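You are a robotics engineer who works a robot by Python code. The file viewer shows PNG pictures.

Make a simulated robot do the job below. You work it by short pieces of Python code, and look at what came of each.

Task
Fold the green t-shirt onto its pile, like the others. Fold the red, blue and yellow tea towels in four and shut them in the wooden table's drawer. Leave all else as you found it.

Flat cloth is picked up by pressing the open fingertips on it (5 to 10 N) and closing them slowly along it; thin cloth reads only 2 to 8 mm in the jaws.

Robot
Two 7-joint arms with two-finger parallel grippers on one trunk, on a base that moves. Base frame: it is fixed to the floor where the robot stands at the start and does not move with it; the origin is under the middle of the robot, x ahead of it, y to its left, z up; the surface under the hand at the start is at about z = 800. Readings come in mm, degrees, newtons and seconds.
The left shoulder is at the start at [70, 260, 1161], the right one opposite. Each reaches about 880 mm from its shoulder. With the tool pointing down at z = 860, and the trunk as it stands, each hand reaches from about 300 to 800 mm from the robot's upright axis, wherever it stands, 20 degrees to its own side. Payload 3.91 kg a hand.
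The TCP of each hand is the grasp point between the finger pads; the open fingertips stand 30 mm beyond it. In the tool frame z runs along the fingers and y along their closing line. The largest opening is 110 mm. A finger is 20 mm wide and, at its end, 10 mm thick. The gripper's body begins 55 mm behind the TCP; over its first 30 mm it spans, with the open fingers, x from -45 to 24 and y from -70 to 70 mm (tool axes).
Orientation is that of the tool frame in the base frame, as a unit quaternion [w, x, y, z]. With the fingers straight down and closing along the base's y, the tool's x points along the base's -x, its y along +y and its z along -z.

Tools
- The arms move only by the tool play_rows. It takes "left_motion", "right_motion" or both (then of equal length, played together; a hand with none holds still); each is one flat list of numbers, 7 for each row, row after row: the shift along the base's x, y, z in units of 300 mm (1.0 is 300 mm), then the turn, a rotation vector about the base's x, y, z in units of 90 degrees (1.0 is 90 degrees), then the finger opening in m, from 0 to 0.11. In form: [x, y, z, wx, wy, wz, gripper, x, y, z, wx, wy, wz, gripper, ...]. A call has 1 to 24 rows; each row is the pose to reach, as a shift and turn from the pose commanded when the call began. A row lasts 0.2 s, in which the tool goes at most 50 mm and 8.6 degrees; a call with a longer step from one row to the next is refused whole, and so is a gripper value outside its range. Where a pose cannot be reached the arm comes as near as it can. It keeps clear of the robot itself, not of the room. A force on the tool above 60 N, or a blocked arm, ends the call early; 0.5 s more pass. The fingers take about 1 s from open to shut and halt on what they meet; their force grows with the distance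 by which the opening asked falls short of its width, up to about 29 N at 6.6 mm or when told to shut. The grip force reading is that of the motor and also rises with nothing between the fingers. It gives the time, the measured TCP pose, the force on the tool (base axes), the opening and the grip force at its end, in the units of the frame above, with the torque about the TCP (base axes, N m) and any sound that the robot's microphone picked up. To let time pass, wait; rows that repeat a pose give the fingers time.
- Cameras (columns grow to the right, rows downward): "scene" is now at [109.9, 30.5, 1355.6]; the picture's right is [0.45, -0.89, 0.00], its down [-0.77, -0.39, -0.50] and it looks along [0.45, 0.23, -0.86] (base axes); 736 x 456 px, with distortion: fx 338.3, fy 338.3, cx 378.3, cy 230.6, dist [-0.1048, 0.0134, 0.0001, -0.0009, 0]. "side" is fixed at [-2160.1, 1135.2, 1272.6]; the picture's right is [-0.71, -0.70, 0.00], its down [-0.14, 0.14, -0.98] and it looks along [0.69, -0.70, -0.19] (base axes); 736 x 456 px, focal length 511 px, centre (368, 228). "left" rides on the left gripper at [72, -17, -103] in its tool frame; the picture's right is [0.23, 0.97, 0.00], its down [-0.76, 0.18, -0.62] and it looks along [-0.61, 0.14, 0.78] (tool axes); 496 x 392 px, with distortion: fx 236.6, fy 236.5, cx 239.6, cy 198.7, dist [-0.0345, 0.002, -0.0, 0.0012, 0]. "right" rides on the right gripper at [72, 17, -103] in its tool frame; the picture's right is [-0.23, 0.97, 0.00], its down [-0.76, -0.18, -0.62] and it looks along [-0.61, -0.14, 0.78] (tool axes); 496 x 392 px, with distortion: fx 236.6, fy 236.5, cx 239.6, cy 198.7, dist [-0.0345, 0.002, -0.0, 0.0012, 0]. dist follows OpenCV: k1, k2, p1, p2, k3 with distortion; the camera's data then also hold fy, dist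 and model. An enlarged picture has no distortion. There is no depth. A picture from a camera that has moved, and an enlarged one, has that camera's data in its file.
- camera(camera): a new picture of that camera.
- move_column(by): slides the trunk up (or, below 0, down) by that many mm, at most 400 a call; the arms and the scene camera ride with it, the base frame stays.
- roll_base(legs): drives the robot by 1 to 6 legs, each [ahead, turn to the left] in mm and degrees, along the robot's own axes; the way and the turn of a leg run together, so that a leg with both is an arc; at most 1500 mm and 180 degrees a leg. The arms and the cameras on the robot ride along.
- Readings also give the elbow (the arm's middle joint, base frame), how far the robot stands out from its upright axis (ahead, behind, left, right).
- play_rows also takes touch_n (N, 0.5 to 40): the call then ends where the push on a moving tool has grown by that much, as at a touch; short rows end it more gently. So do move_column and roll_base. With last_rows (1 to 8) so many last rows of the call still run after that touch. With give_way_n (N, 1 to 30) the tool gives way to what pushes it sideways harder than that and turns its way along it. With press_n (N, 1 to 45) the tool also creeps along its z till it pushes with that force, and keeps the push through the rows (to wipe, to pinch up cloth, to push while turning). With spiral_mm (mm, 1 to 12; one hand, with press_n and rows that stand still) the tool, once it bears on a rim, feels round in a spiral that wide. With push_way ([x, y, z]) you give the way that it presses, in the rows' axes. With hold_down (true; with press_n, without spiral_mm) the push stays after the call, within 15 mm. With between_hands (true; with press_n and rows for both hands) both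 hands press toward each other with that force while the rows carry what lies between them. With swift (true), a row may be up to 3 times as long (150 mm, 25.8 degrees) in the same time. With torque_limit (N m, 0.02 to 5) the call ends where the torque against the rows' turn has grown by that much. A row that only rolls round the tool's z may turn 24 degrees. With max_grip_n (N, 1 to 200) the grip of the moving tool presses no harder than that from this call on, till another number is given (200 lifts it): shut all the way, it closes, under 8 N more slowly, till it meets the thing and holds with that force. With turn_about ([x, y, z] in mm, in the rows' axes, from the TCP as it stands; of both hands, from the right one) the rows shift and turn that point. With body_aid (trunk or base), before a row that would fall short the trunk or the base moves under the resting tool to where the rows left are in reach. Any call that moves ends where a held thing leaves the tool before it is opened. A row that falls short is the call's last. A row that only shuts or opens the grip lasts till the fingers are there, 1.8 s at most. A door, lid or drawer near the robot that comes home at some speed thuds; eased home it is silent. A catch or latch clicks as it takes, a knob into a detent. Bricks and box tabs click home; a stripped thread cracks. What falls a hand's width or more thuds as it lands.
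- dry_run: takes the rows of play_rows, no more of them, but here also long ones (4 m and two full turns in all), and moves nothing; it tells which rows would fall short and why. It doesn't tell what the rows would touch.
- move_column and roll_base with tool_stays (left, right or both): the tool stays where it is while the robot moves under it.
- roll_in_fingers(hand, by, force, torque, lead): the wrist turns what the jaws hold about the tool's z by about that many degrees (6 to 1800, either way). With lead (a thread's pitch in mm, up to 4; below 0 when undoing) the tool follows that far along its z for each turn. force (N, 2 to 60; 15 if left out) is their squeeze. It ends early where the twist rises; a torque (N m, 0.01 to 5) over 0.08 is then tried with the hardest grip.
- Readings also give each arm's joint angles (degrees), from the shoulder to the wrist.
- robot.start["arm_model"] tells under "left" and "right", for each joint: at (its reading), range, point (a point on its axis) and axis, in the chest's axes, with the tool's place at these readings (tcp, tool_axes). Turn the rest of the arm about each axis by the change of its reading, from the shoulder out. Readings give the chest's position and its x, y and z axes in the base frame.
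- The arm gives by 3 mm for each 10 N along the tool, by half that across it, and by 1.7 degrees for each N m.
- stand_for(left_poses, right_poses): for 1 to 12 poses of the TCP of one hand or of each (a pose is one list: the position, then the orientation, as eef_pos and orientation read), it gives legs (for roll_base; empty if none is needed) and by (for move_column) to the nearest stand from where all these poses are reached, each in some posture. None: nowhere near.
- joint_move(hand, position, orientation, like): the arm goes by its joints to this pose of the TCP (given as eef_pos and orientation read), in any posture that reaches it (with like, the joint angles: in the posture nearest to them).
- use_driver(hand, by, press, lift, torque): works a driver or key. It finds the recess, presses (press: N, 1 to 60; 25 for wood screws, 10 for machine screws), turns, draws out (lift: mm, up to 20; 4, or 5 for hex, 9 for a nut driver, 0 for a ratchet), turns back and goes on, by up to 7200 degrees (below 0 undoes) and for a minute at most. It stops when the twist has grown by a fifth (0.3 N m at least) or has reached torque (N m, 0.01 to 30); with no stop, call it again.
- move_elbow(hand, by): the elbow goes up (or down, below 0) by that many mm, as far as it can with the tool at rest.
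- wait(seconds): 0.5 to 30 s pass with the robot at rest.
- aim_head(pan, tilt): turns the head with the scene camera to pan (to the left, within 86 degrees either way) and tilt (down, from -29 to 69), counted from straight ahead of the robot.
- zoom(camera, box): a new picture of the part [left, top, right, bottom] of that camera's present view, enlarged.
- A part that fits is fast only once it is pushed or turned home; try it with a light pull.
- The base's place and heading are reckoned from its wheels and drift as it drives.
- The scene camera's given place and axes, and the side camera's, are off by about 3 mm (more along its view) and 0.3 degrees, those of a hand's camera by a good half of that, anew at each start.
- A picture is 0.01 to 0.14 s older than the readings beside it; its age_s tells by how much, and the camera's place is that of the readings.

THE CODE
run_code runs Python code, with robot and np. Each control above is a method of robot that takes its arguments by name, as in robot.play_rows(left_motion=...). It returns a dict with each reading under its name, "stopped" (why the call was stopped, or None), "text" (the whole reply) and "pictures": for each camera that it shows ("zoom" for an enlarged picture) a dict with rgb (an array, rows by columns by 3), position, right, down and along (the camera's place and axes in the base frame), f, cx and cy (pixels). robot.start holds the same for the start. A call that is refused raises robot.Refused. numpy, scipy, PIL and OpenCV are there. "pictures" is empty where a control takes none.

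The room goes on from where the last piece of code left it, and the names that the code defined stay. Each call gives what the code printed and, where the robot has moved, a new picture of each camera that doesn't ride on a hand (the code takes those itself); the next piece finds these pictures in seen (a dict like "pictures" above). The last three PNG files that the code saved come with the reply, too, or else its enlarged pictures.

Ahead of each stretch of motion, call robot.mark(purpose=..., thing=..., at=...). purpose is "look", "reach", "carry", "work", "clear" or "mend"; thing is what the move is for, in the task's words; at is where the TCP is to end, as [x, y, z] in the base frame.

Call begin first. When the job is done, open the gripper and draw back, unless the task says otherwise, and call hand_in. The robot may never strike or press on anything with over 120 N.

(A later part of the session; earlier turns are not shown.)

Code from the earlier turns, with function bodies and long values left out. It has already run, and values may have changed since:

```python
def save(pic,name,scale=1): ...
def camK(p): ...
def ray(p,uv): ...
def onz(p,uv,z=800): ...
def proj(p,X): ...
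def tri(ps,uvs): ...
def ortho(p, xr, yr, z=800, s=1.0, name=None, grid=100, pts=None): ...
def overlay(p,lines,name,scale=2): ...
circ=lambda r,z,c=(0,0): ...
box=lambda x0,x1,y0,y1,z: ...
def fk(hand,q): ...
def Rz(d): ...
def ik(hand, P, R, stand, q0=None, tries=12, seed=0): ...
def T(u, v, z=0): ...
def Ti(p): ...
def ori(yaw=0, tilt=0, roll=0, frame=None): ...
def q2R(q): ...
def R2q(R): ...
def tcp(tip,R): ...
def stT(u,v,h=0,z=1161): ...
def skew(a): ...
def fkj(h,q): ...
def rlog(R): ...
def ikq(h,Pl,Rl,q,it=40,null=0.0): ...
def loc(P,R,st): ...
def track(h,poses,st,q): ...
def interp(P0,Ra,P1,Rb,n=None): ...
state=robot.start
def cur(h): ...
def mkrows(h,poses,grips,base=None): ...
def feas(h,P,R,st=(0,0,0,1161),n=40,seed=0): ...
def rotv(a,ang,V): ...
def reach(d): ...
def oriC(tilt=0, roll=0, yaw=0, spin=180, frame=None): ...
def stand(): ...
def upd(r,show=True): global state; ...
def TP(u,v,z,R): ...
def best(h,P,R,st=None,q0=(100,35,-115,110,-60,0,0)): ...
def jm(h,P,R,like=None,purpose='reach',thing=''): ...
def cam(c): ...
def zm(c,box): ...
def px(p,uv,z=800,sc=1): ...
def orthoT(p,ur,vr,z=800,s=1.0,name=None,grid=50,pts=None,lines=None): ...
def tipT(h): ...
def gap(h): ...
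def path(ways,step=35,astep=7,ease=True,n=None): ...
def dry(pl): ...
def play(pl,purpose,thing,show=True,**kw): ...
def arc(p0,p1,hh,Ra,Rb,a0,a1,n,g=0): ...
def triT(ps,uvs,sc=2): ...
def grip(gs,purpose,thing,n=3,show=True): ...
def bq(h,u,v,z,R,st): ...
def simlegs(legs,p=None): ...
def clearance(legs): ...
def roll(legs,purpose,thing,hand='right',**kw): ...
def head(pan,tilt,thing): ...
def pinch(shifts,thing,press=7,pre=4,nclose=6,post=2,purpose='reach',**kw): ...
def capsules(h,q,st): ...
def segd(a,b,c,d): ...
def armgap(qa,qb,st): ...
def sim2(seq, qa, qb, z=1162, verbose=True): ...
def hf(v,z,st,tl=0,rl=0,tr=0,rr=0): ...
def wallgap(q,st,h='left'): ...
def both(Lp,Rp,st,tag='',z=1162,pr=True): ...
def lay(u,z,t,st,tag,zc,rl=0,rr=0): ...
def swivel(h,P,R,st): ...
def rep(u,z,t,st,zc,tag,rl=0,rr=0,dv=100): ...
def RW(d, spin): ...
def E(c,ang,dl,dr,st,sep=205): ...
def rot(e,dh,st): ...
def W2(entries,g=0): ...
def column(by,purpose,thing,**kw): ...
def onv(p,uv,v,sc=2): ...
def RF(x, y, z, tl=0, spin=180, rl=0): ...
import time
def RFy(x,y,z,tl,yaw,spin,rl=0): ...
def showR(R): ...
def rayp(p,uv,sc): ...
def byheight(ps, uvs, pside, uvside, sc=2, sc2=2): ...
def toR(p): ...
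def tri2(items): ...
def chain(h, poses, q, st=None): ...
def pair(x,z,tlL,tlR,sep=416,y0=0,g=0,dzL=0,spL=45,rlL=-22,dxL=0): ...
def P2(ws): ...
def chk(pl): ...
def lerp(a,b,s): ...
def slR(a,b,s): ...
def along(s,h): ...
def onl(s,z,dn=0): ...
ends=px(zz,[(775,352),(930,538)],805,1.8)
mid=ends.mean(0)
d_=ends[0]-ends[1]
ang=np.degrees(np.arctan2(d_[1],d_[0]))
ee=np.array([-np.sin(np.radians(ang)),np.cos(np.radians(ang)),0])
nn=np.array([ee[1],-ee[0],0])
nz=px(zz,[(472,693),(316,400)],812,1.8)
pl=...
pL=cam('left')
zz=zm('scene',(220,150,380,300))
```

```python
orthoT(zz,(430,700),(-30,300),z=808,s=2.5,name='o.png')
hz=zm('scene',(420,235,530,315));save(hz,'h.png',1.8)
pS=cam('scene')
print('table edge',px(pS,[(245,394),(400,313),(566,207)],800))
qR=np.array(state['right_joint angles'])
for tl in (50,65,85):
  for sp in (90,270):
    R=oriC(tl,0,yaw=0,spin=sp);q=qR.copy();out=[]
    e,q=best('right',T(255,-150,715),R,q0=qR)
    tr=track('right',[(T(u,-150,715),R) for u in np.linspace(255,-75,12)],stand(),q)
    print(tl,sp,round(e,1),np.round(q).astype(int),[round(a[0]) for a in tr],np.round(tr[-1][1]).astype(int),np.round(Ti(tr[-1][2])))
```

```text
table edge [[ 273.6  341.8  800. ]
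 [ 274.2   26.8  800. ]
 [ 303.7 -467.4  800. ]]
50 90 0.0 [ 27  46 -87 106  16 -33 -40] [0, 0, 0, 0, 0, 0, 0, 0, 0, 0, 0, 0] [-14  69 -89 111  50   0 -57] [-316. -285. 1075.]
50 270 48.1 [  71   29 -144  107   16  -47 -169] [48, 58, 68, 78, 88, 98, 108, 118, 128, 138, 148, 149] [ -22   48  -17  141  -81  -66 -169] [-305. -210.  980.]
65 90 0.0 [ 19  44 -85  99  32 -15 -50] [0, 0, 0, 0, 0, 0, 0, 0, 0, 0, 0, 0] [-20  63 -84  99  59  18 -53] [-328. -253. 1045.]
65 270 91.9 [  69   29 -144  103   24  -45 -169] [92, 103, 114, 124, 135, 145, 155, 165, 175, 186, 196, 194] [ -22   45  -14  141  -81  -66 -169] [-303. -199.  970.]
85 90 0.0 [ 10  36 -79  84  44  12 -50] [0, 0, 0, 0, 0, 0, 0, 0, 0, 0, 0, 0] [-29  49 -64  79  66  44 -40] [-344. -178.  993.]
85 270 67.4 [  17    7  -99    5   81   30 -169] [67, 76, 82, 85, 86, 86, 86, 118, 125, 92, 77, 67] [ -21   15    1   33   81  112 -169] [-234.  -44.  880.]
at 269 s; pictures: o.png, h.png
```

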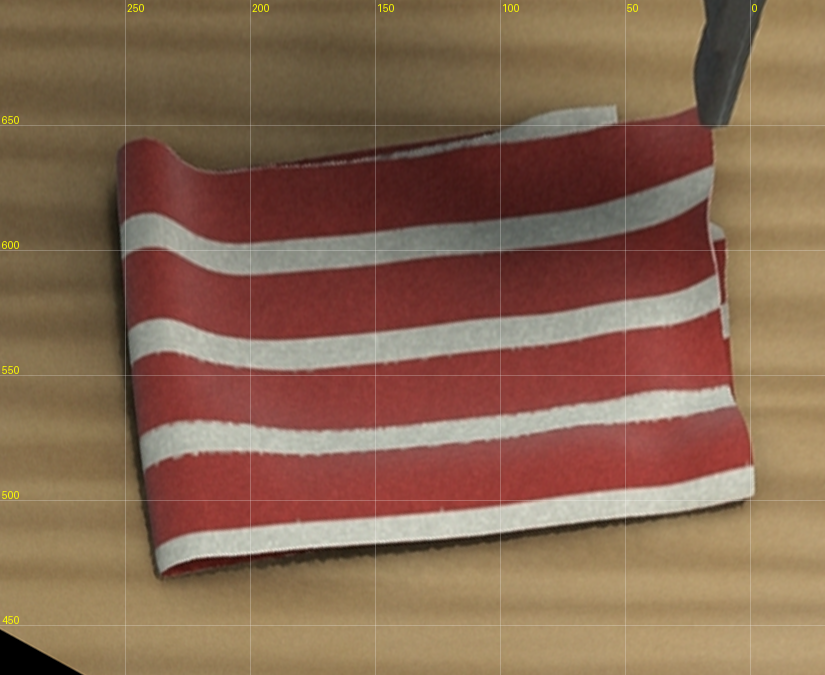

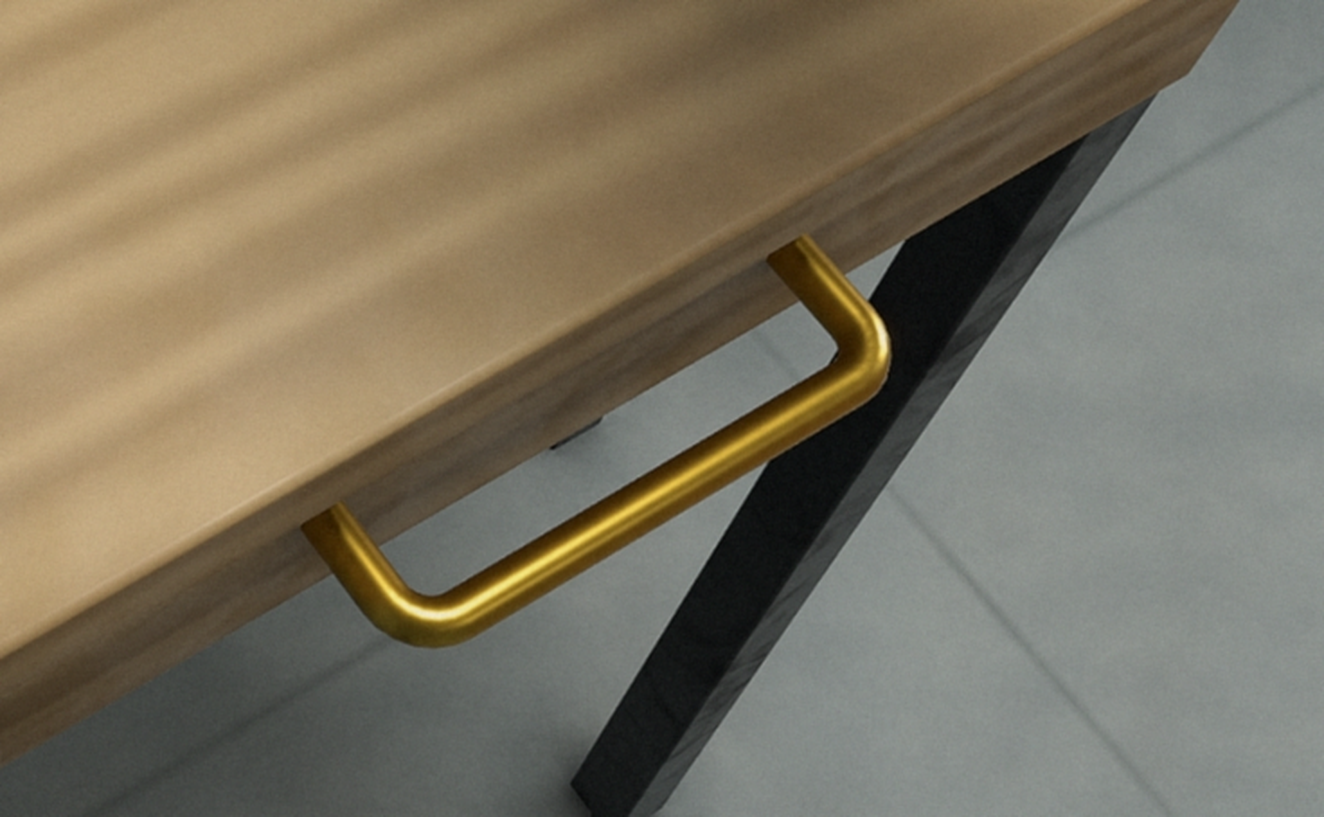

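```python
hb=px(hz,[(425,627),(872,362)],715,1.8);print(hb)
hc=hb.mean(0);hyaw=np.degrees(np.arctan2(*(lambda d:(-d[0],d[1]))(hb[0]-hb[1])));print(hc,hyaw)
Rh=oriC(50,0,yaw=2,spin=90);ax=Ti(Rh[:,2])
pre=hc-ax*50
pl=path({'right':[((270,-260,895),oriC(20,0,yaw=0,spin=200),38),((205,-190,825),oriC(40,0,yaw=0,spin=135),34),(pre,Rh,32)]},step=40,astep=8)
tr=track('right',pl['right'][0],stand(),qR);print(np.round(tr[-1][1]),[round(a[0]) for a in tr])
if chk(pl):
    play(pl,'reach',"wooden table's drawer")
    pR=cam('right');save(pR,'r.png',2);hz=zm('scene',(420,235,530,315));save(hz,'h.png',1.8)
```

```text
[[ 272.1 -116.8  715. ]
 [ 275.7 -250.   715. ]]
[ 273.9 -183.4  715. ] 1.5481576989779533
[ 29.  58. -86. 116.  12. -31. -38.] [0, 0, 0, 0, 0, 0, 0, 0, 0, 0, 0, 0, 0, 0, 0, 0, 0, 0, 0, 0]
dry(20 rows): every row is in reach
t=273.1 stopped: None | base uv [-14. 239.] hd -32.9 chest z 1232.6
   left tip uvz [575.   19.9 905.5] F [0.1, -0.7, -0.4] gap 36.8 grip 0.1 q [ 101    8 -122   72  -63   19   16]
   right tip uvz [ 235.8 -184.5  747.3] F [0.1, 0.2, 0.3] gap 33.2 grip 0.1 q [  42   57 -105  116   21  -32  -35]
   ["right joints allow a turn about the tool's z of: [210.0, -140.0]"]
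at 273 s; pictures: scene, side, r.png, h.png
```

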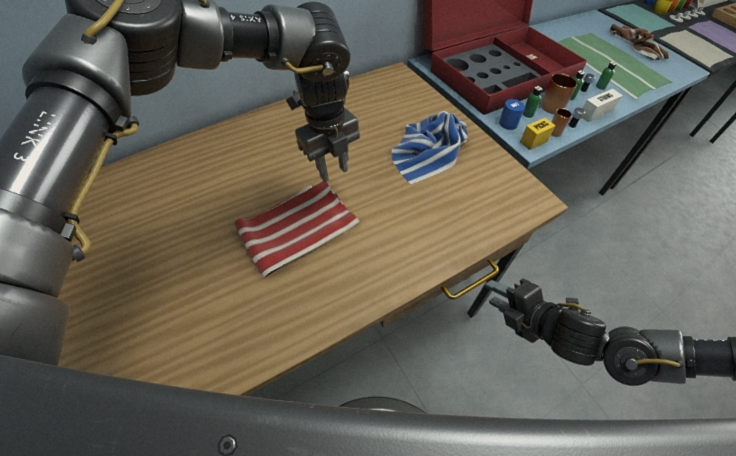

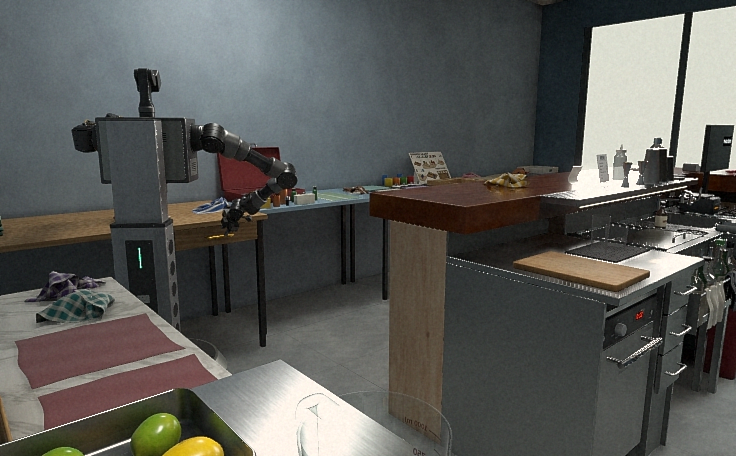

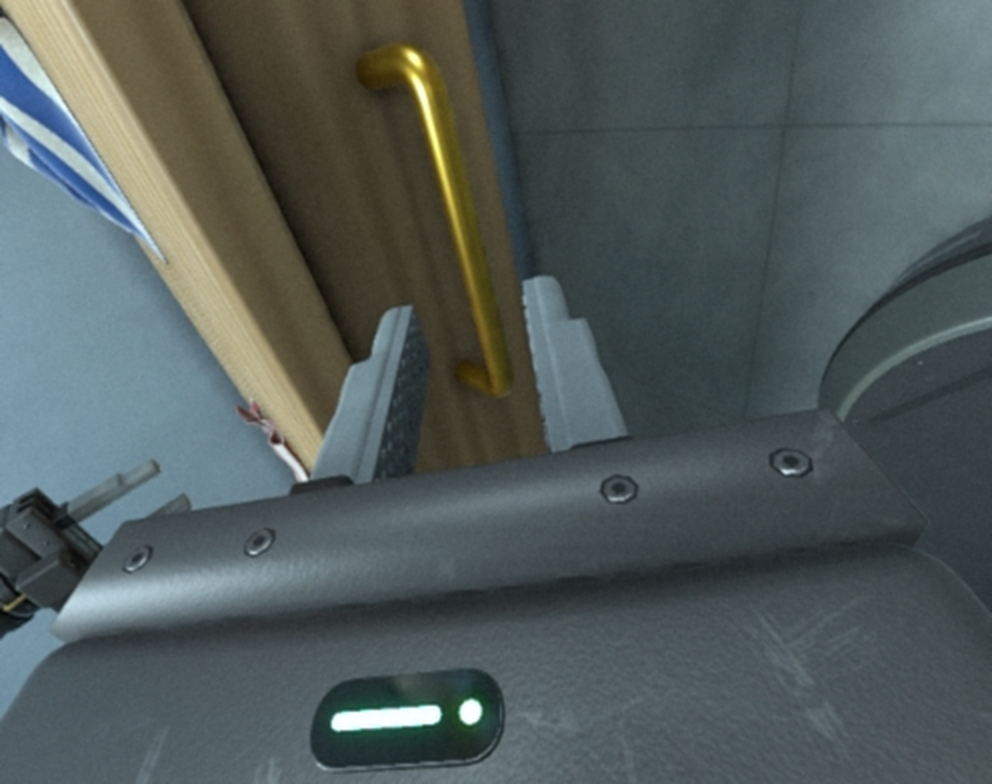

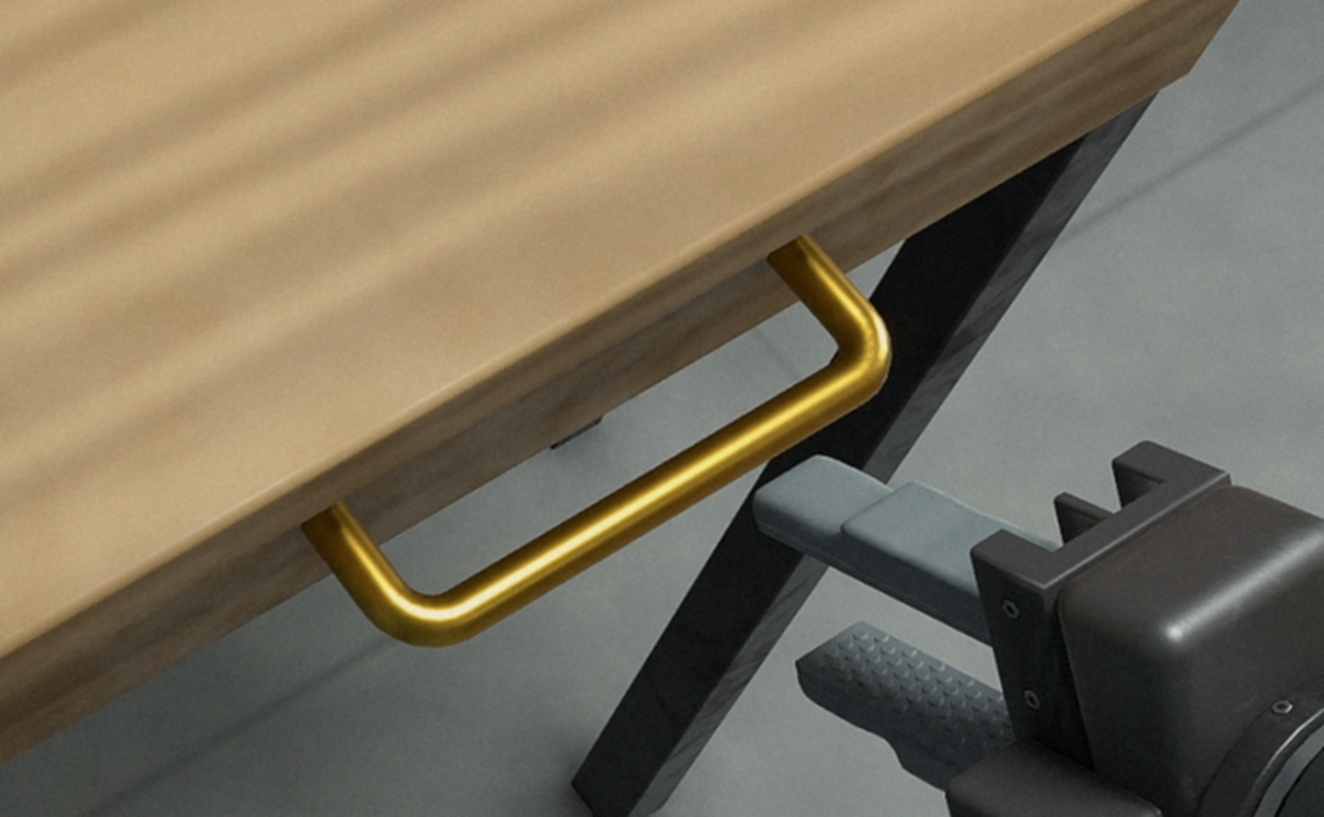

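```python
a,e1=tri2([(hz,(428,622),1.8),(pR,(500,383),2)]);b,e2=tri2([(hz,(862,362),1.8),(pR,(415,66),2)]);print(a,e1,b,e2)
# mounts on the front, at the bar's height
zb_=(a[2]+b[2])/2
print(px(pR,[(366,70),(463,372)],zb_,2))
print('table front top edge',px(hz,[(0,655),(600,322),(1140,0)],800,1.8))
```

```text
[ 273.9 -118.6  717.4] [2.2, 2.2] [ 277.4 -248.7  718.8] [3.1, 3.1]
[[ 315.5 -252.1  718.1]
 [ 308.2 -111.7  718.1]]
table front top edge [[ 286.3   -4.3  800. ]
 [ 288.6 -155.   800. ]
 [ 295.5 -311.8  800. ]]
at 273 s; pictures: none, as the robot has not moved
```

```python
hc=(a+b)/2;g=hc+ax*15
pl=path({'right':[(g,Rh,30)]},step=25)
if chk(pl):
    play(pl,'reach',"wooden table's drawer",show=False)
    grip({'right':0},'reach',"wooden table's drawer",n=1)
    if 5<state['right_finger_gap']<14:
        dd=np.array([np.cos(np.radians(1.7)),np.sin(np.radians(1.7)),0]);t0=tipT('right')
        pl=path({'right':[(t0-dd*200,cur('right')[1],0)]},step=22)
        if chk(pl): play(pl,'work',"wooden table's drawer",give_way_n=10)
pS=cam('scene');save(pS,'s.png',2)
```

```text
dry(5 rows): every row is in reach
t=275.6 stopped: None | base uv [-14. 239.] hd -32.9 chest z 1232.7
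   left tip uvz [574.8  19.7 905.5] F [0.1, -0.7, -0.5] gap 36.8 grip 0.0 q [ 101    8 -122   72  -63   19   16]
   right tip uvz [ 286.  -183.8  707.2] F [-3.0, 0.5, 0.2] gap 11.6 grip 30.1 q [  43   48 -105  105   18  -30  -30]
   ["right joints allow a turn about the tool's z of: [220.0, -150.0]"]
dry(12 rows): every row is in reach
t=278.4 stopped: None | base uv [-14. 239.] hd -32.9 chest z 1232.7
   left tip uvz [575.8  19.5 904.2] F [-0.1, -0.7, -0.3] gap 36.8 grip 0.1 q [ 101    8 -122   72  -63   19   16]
   right tip uvz [  94.2 -190.5  707.2] F [11.4, -2.2, -2.6] gap 11.6 grip 29.4 q [  24   66 -109  114   40  -16  -48]
   ["right joints allow a turn about the tool's z of: [220.0, -120.0]"]
at 278 s; pictures: scene, side, s.png
```

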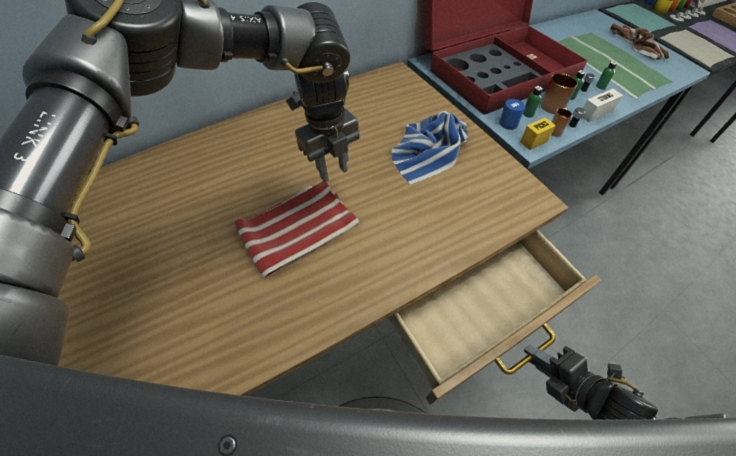

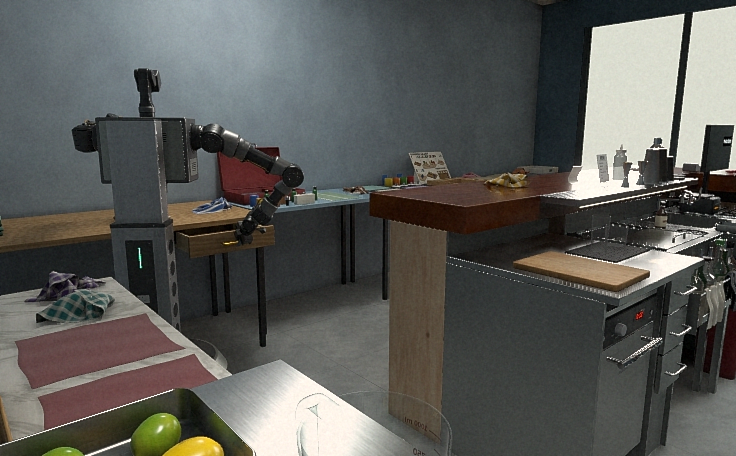

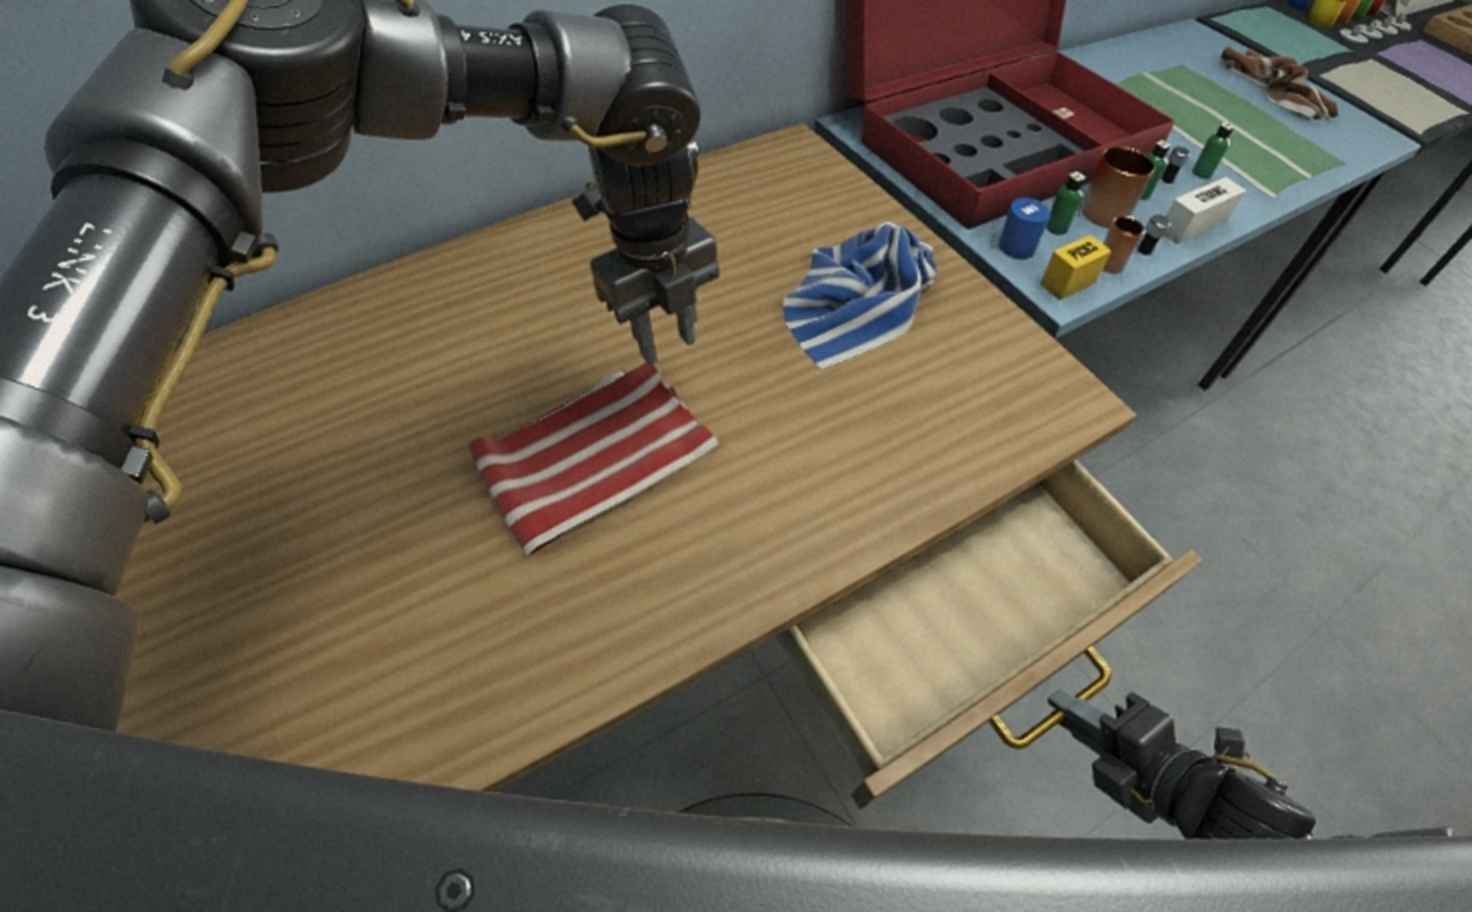

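```python
t0=tipT('right')
pl=path({'right':[(t0-dd*130,cur('right')[1],0)]},step=20)
if chk(pl): play(pl,'work',"wooden table's drawer",touch_n=15)
pS=cam('scene');save(pS,'s.png',2)
orthoT(pS,(-100,350),(-480,120),z=760,s=2,name='o.png')
```

```text
dry(9 rows): every row is in reach
t=284.0 stopped: None | base uv [-14. 239.] hd -32.9 chest z 1232.7
   left tip uvz [575.7  19.6 904.2] F [-0.2, -0.9, -0.3] gap 36.8 grip 0.2 q [ 101    8 -122   72  -63   19   16]
   right tip uvz [ -35.2 -195.   707.1] F [12.0, -2.1, -1.8] gap 11.6 grip 29.4 q [  10   73 -113  110   53    0  -50]
   ["right joints allow a turn about the tool's z of: [220.0, -120.0]"]
at 284 s; pictures: scene, side, s.png, o.png
```

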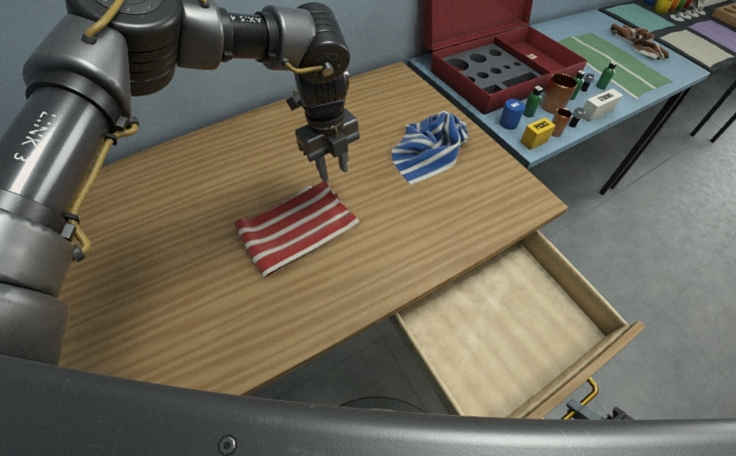

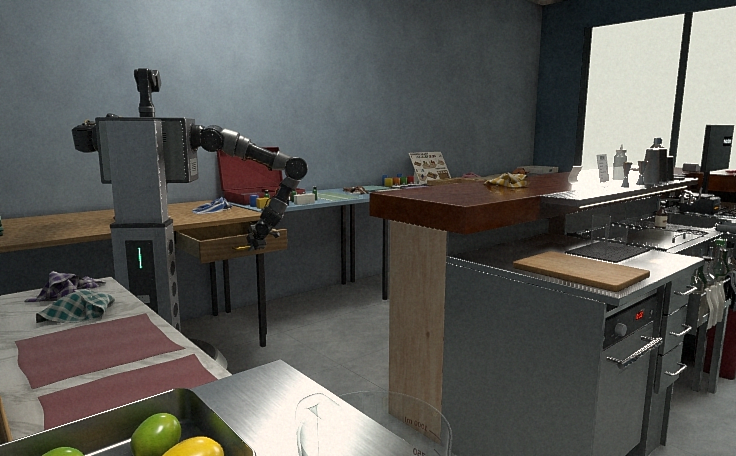

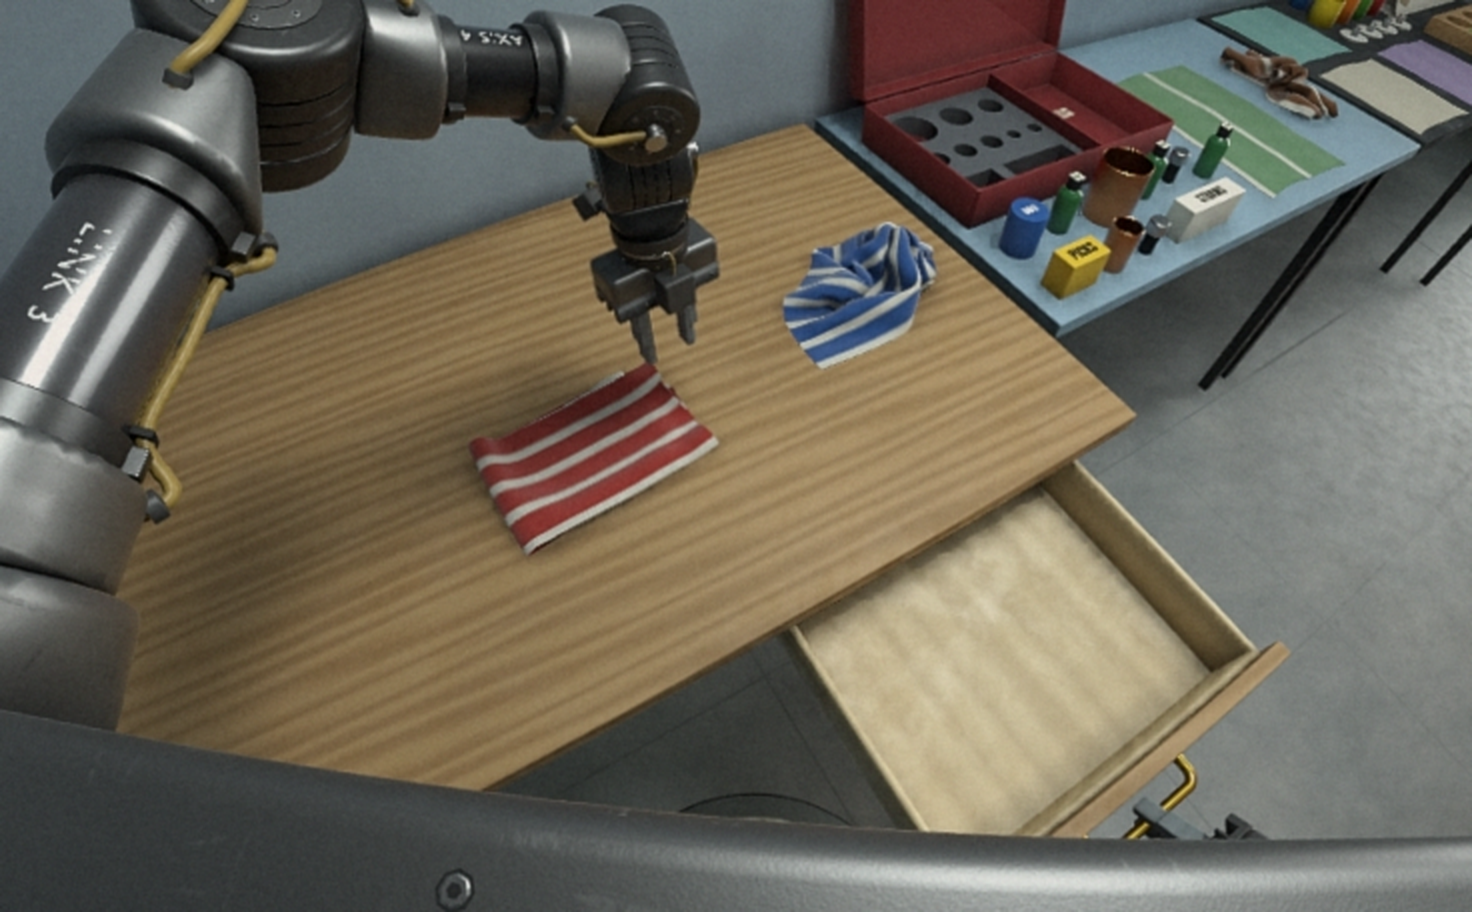

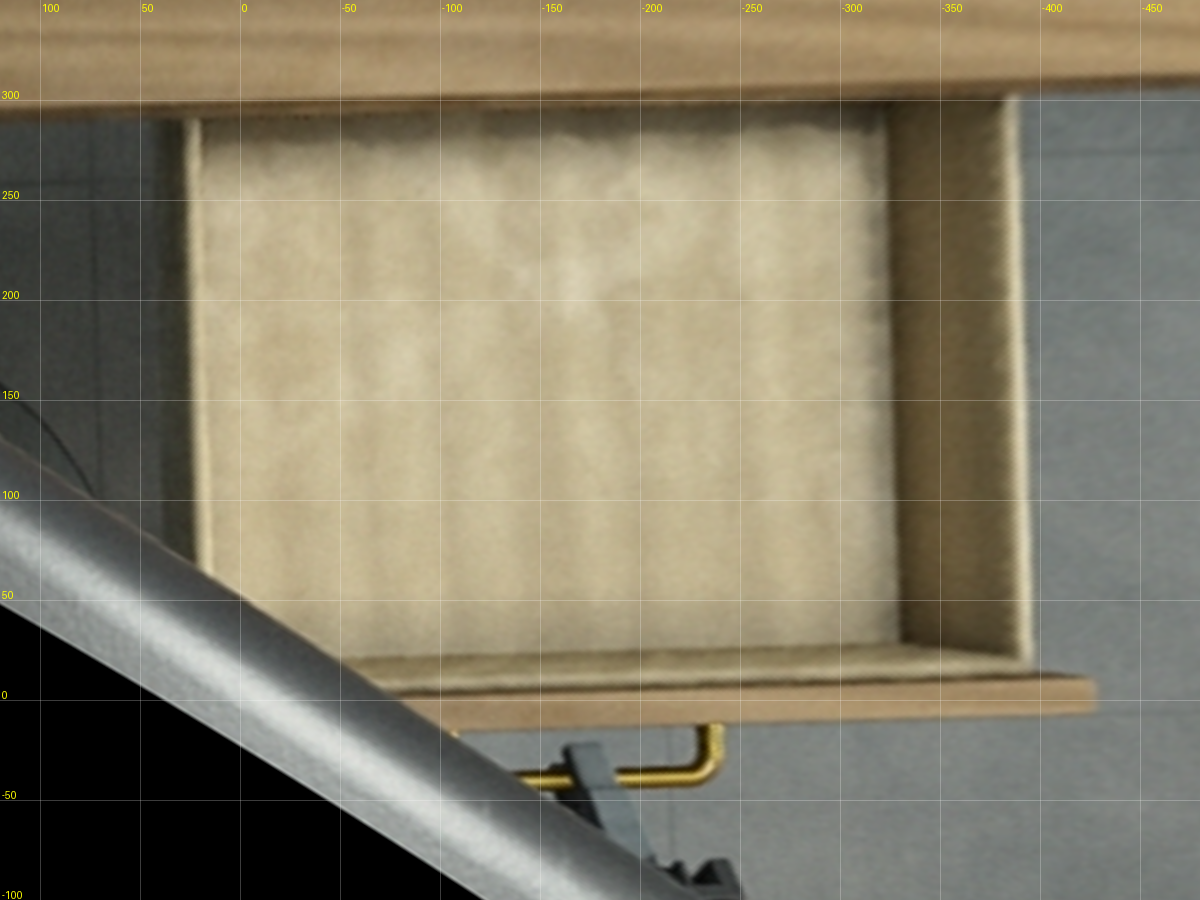

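```python
tR=tipT('right');Rr=cur('right')[1];ax=Ti(Rr[:,2])
pl=path({'right':[(tR+dd*3,Rr,32),(tR-ax*45,Rr,34)]},step=25)
if chk(pl): play(pl,'clear',"wooden table's drawer",show=False)
an=6;e6=np.array([-np.sin(np.radians(an)),np.cos(np.radians(an)),0]);Rn=oriC(0,-7,yaw=an)
c=np.array([549,244.5,0])-e6*19
pr,Rready=RF(430,-290,1000,10,170,0)
pl=path({'left':[((560,150,885),oriC(0,-3,yaw=an),48),((c[0],c[1],850),Rn,56),((c[0],c[1],818),Rn,56)],
         'right':[((-60,-215,850),slR(Rr,Rready,.35),36),(lerp((-60,-215,850),pr,.55)+[0,0,25],slR(Rr,Rready,.75),38),(pr,Rready,40)]},step=38,astep=8)
if chk(pl):
    play(pl,'reach','red tea towel',show=False)
    pinch({'left':(0,0)},'red tea towel',press=8,pre=5,nclose=7)
pL=cam('left');save(pL,'l.png',2)
zz=zm('scene',(200,160,380,300));save(zz,'s.png',1.8)
```

```text
dry(5 rows): every row is in reach
dry(14 rows): right hand would fall short: row 6, 7, 8, 9, 10, 11, 12, 13, 14 (row 6: joint 4 at its end (1 is at the shoulder); short by 12.0 mm and 2.0 degrees; another posture of the arm reaches the last pose; with body_aid the robot looks for a place from which the rows are in reach)
at 286 s; pictures: scene, side, l.png, s.png
```

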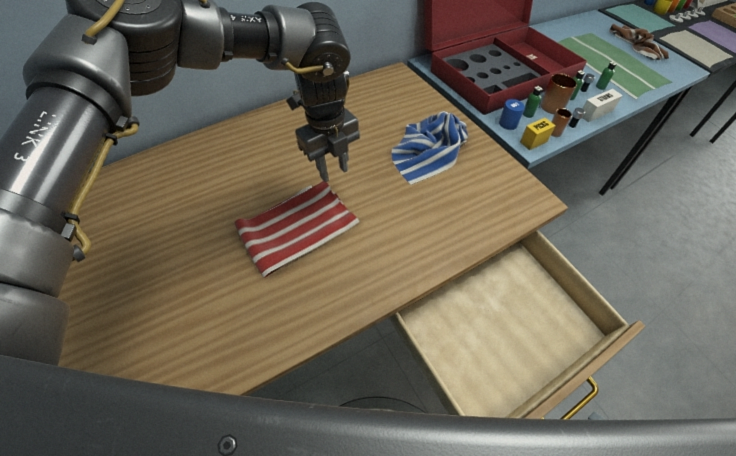

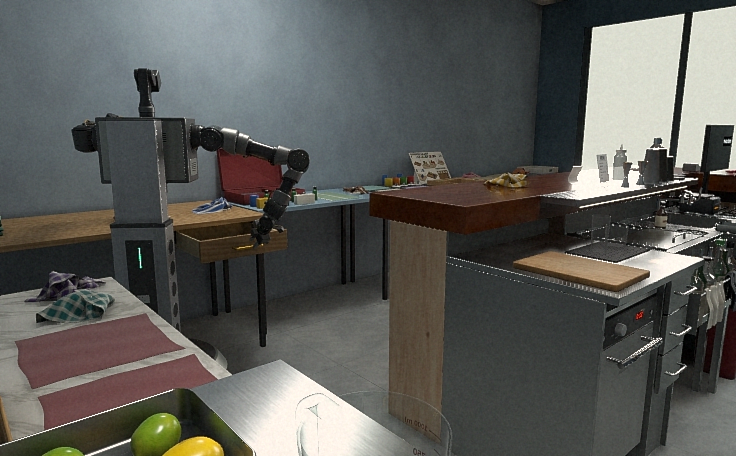

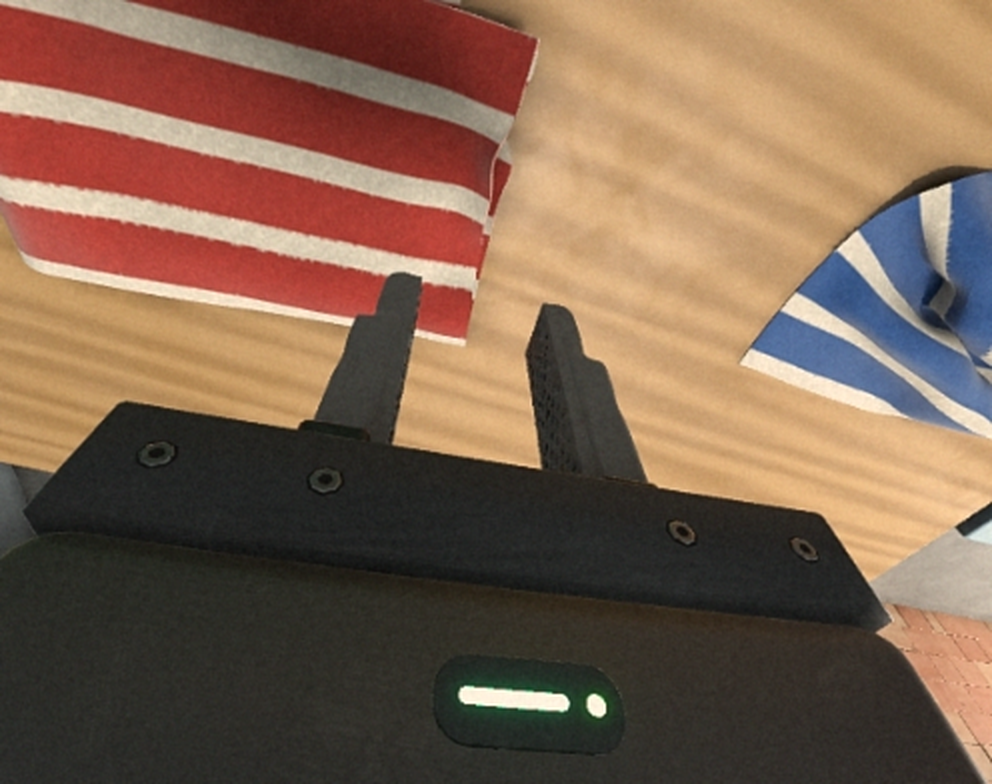

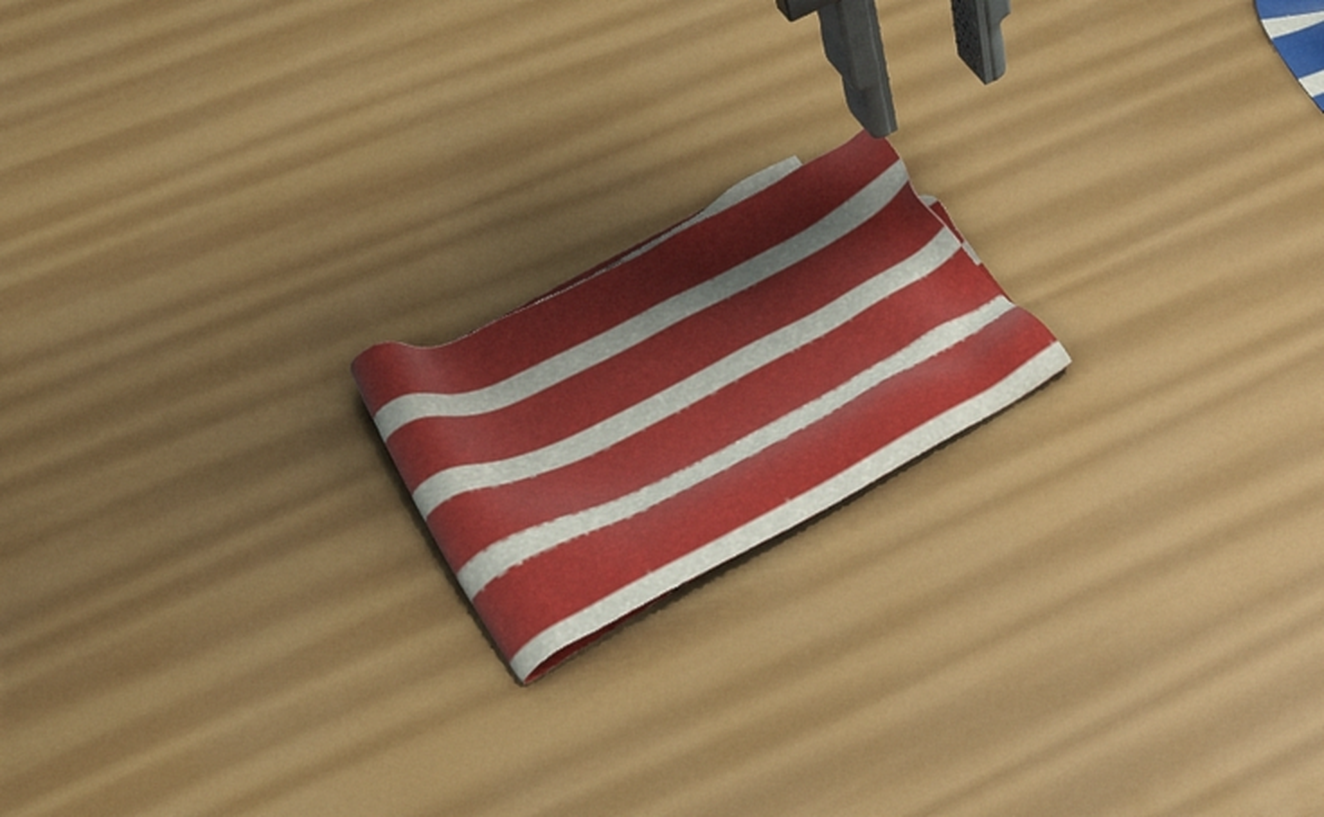

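```python
Rr=cur('right')[1]
pr,Rready=RF(470,-330,980,10,170,0);print(pr)
pl=path({'left':[((560,150,885),oriC(0,-3,yaw=an),48),((c[0],c[1],850),Rn,56),((c[0],c[1],818),Rn,56)],
         'right':[((-25,-260,825),slR(Rr,Rready,.4),36),((100,-300,905),slR(Rr,Rready,.8),38),(pr,Rready,40)]},step=38,astep=8)
if chk(pl):
    play(pl,'reach','red tea towel',show=False)
    pinch({'left':(0,0)},'red tea towel',press=8,pre=5,nclose=7)
    pL=cam('left');save(pL,'l.png',2)
    zz=zm('scene',(200,160,380,300));save(zz,'s.png',1.8)
```

```text
[ 200.87026024 -293.80840154  980.        ]
dry(14 rows): every row is in reach
t=293.8 stopped: None | base uv [-14. 239.] hd -32.9 chest z 1233.2
   left tip uvz [550.5 225.7 802.7] F [-0.5, 1.4, 8.4] gap 11.2 grip 25.3 q [  92   43 -125  107  -50   -9   10]
   right tip uvz [ 200.  -293.1  980.4] F [0.3, 0.1, 0.3] gap 38.8 grip 0.1 q [ 103   52 -100  125  -83   -3   -8]
   ["left joints allow a turn about the tool's z of: [180.0, -170.0]"]
at 294 s; pictures: scene, side, l.png, s.png
```

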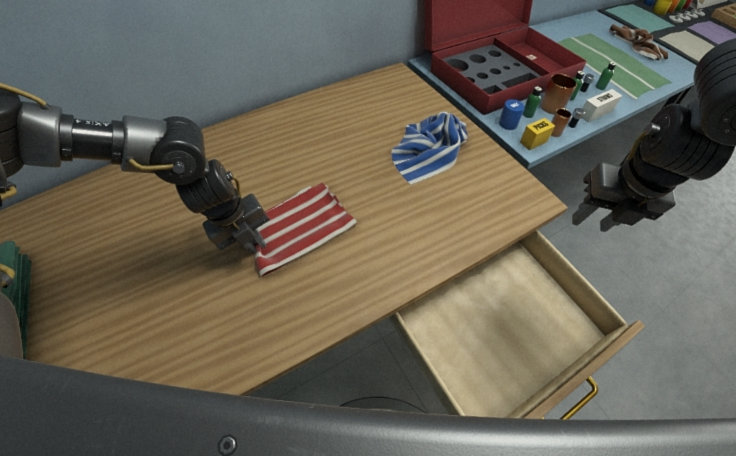

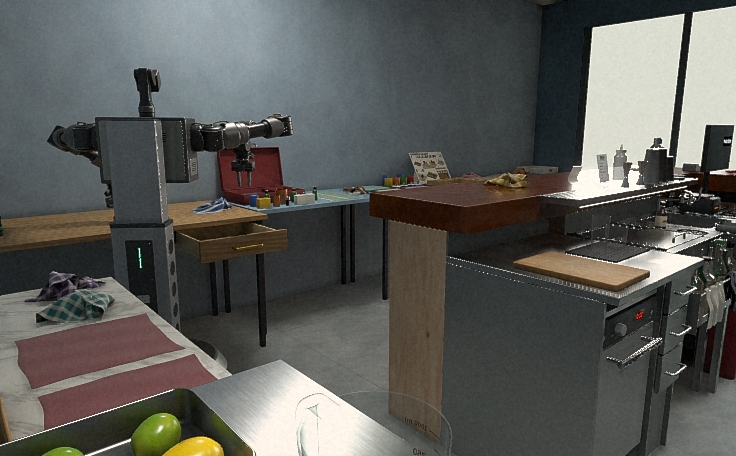

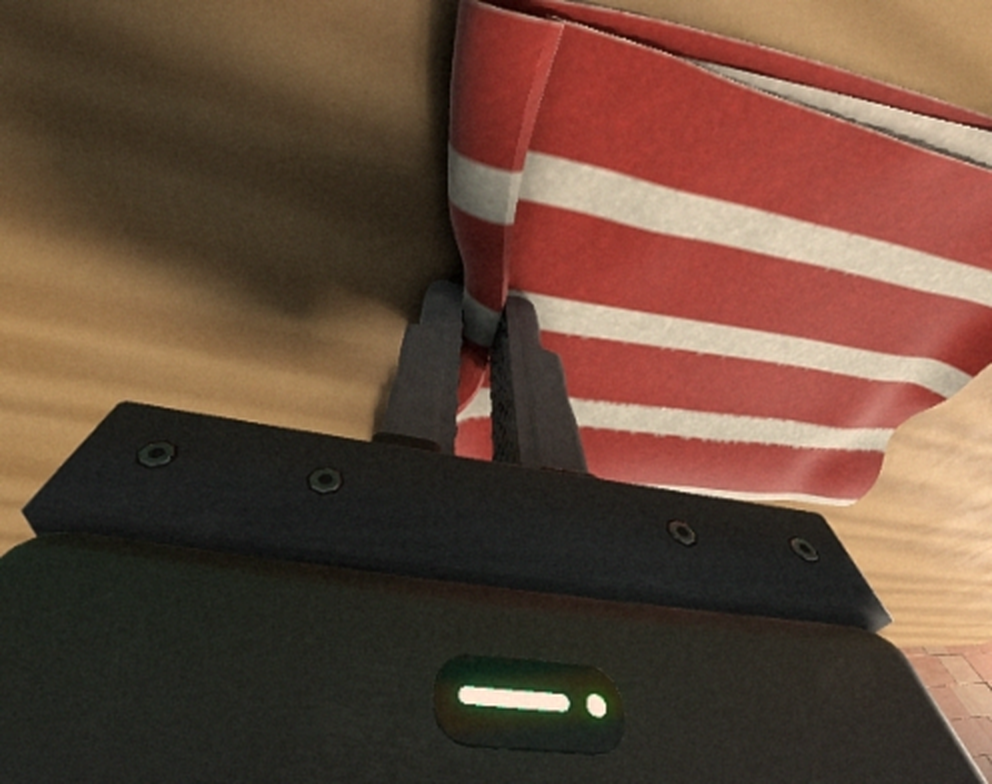

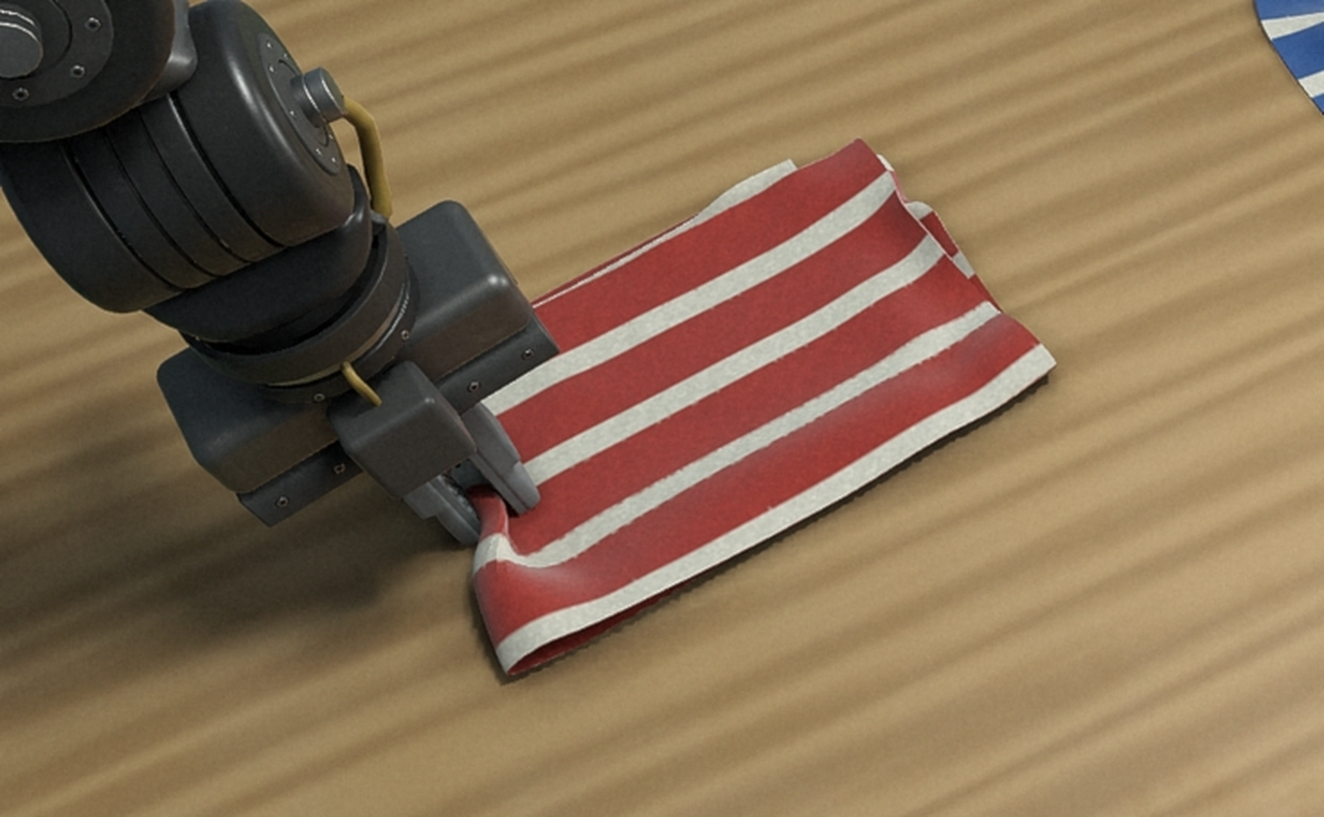

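```python
p1,_=RF(520,150,1050)
pl=path({'left':[((548,205,850),oriC(0,-5,yaw=an),0),(lerp((548,205,850),p1,.6)+[0,0,8],oriC(0,0,yaw=18),0),(p1,oriC(0,0,yaw=30),0)]},step=32)
if chk(pl): play(pl,'carry','red tea towel')
for hd in (-70,-80,-90):
  for z in (1232,1130):
    s_=stT(-14,239,hd,z)
    print(hd,z,[bq('left',u,v,zz_,oriC(0,rl,yaw=2),s_) for (u,v,zz_,rl) in [(150,-300,920,0),(150,-60,688,-8),(150,-130,705,-8)]])
time.sleep(1)
zz=zm('scene',(220,80,440,280));save(zz,'s.png',1.8)
```

```text
dry(12 rows): every row is in reach
t=296.6 stopped: None | base uv [-14. 239.] hd -32.9 chest z 1234.0
   left tip uvz [ 504.4   81.1 1047.1] F [-0.1, -0.6, -1.0] gap 4.0 grip 3.4 q [ 118   18 -113  102  -71   23   54]
   right tip uvz [ 200.7 -293.4  980.2] F [-0.1, 0.3, 0.2] gap 38.8 grip 0.0 q [ 103   52 -100  125  -83   -3   -8]
   ["left joints allow a turn about the tool's z of: [230.0, -120.0]"]
-70 1232 [(np.float64(0.1), [99, -10, -115, 65, -70, 19, 59]), (np.float64(0.1), [64, 5, -115, 106, -69, -40, 82]), (np.float64(0.0), [68, 4, -111, 96, -67, -32, 72])]
-70 1130 [(np.float64(0.1), [113, -11, -117, 68, -69, 32, 62]), (np.float64(0.1), [84, -1, -120, 123, -70, -29, 104]), (np.float64(0.0), [86, 1, -115, 111, -68, -21, 90])]
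-80 1232 [(np.float64(0.0), [101, 5, -114, 82, -68, 14, 69]), (np.float64(0.1), [64, 12, -117, 113, -70, -44, 93]), (np.float64(0.0), [68, 13, -112, 105, -67, -36, 82])]
-80 1130 [(np.float64(0.0), [114, 4, -116, 84, -68, 26, 71]), (np.float64(0.1), [84, 4, -124, 131, -70, -34, 116]), (np.float64(0.0), [87, 10, -118, 121, -68, -25, 101])]
-90 1232 [(np.float64(0.0), [102, 19, -115, 96, -68, 9, 78]), (np.float64(0.1), [62, 19, -119, 120, -71, -49, 103]), (np.float64(0.1), [67, 23, -114, 113, -68, -40, 91])]
-90 1130 [(np.float64(0.0), [116, 19, -116, 98, -69, 22, 79]), (np.float64(0.2), [84, 7, -130, 138, -71, -40, 131]), (np.float64(0.1), [87, 18, -121, 129, -69, -30, 111])]
at 298 s; pictures: scene, side, s.png
```

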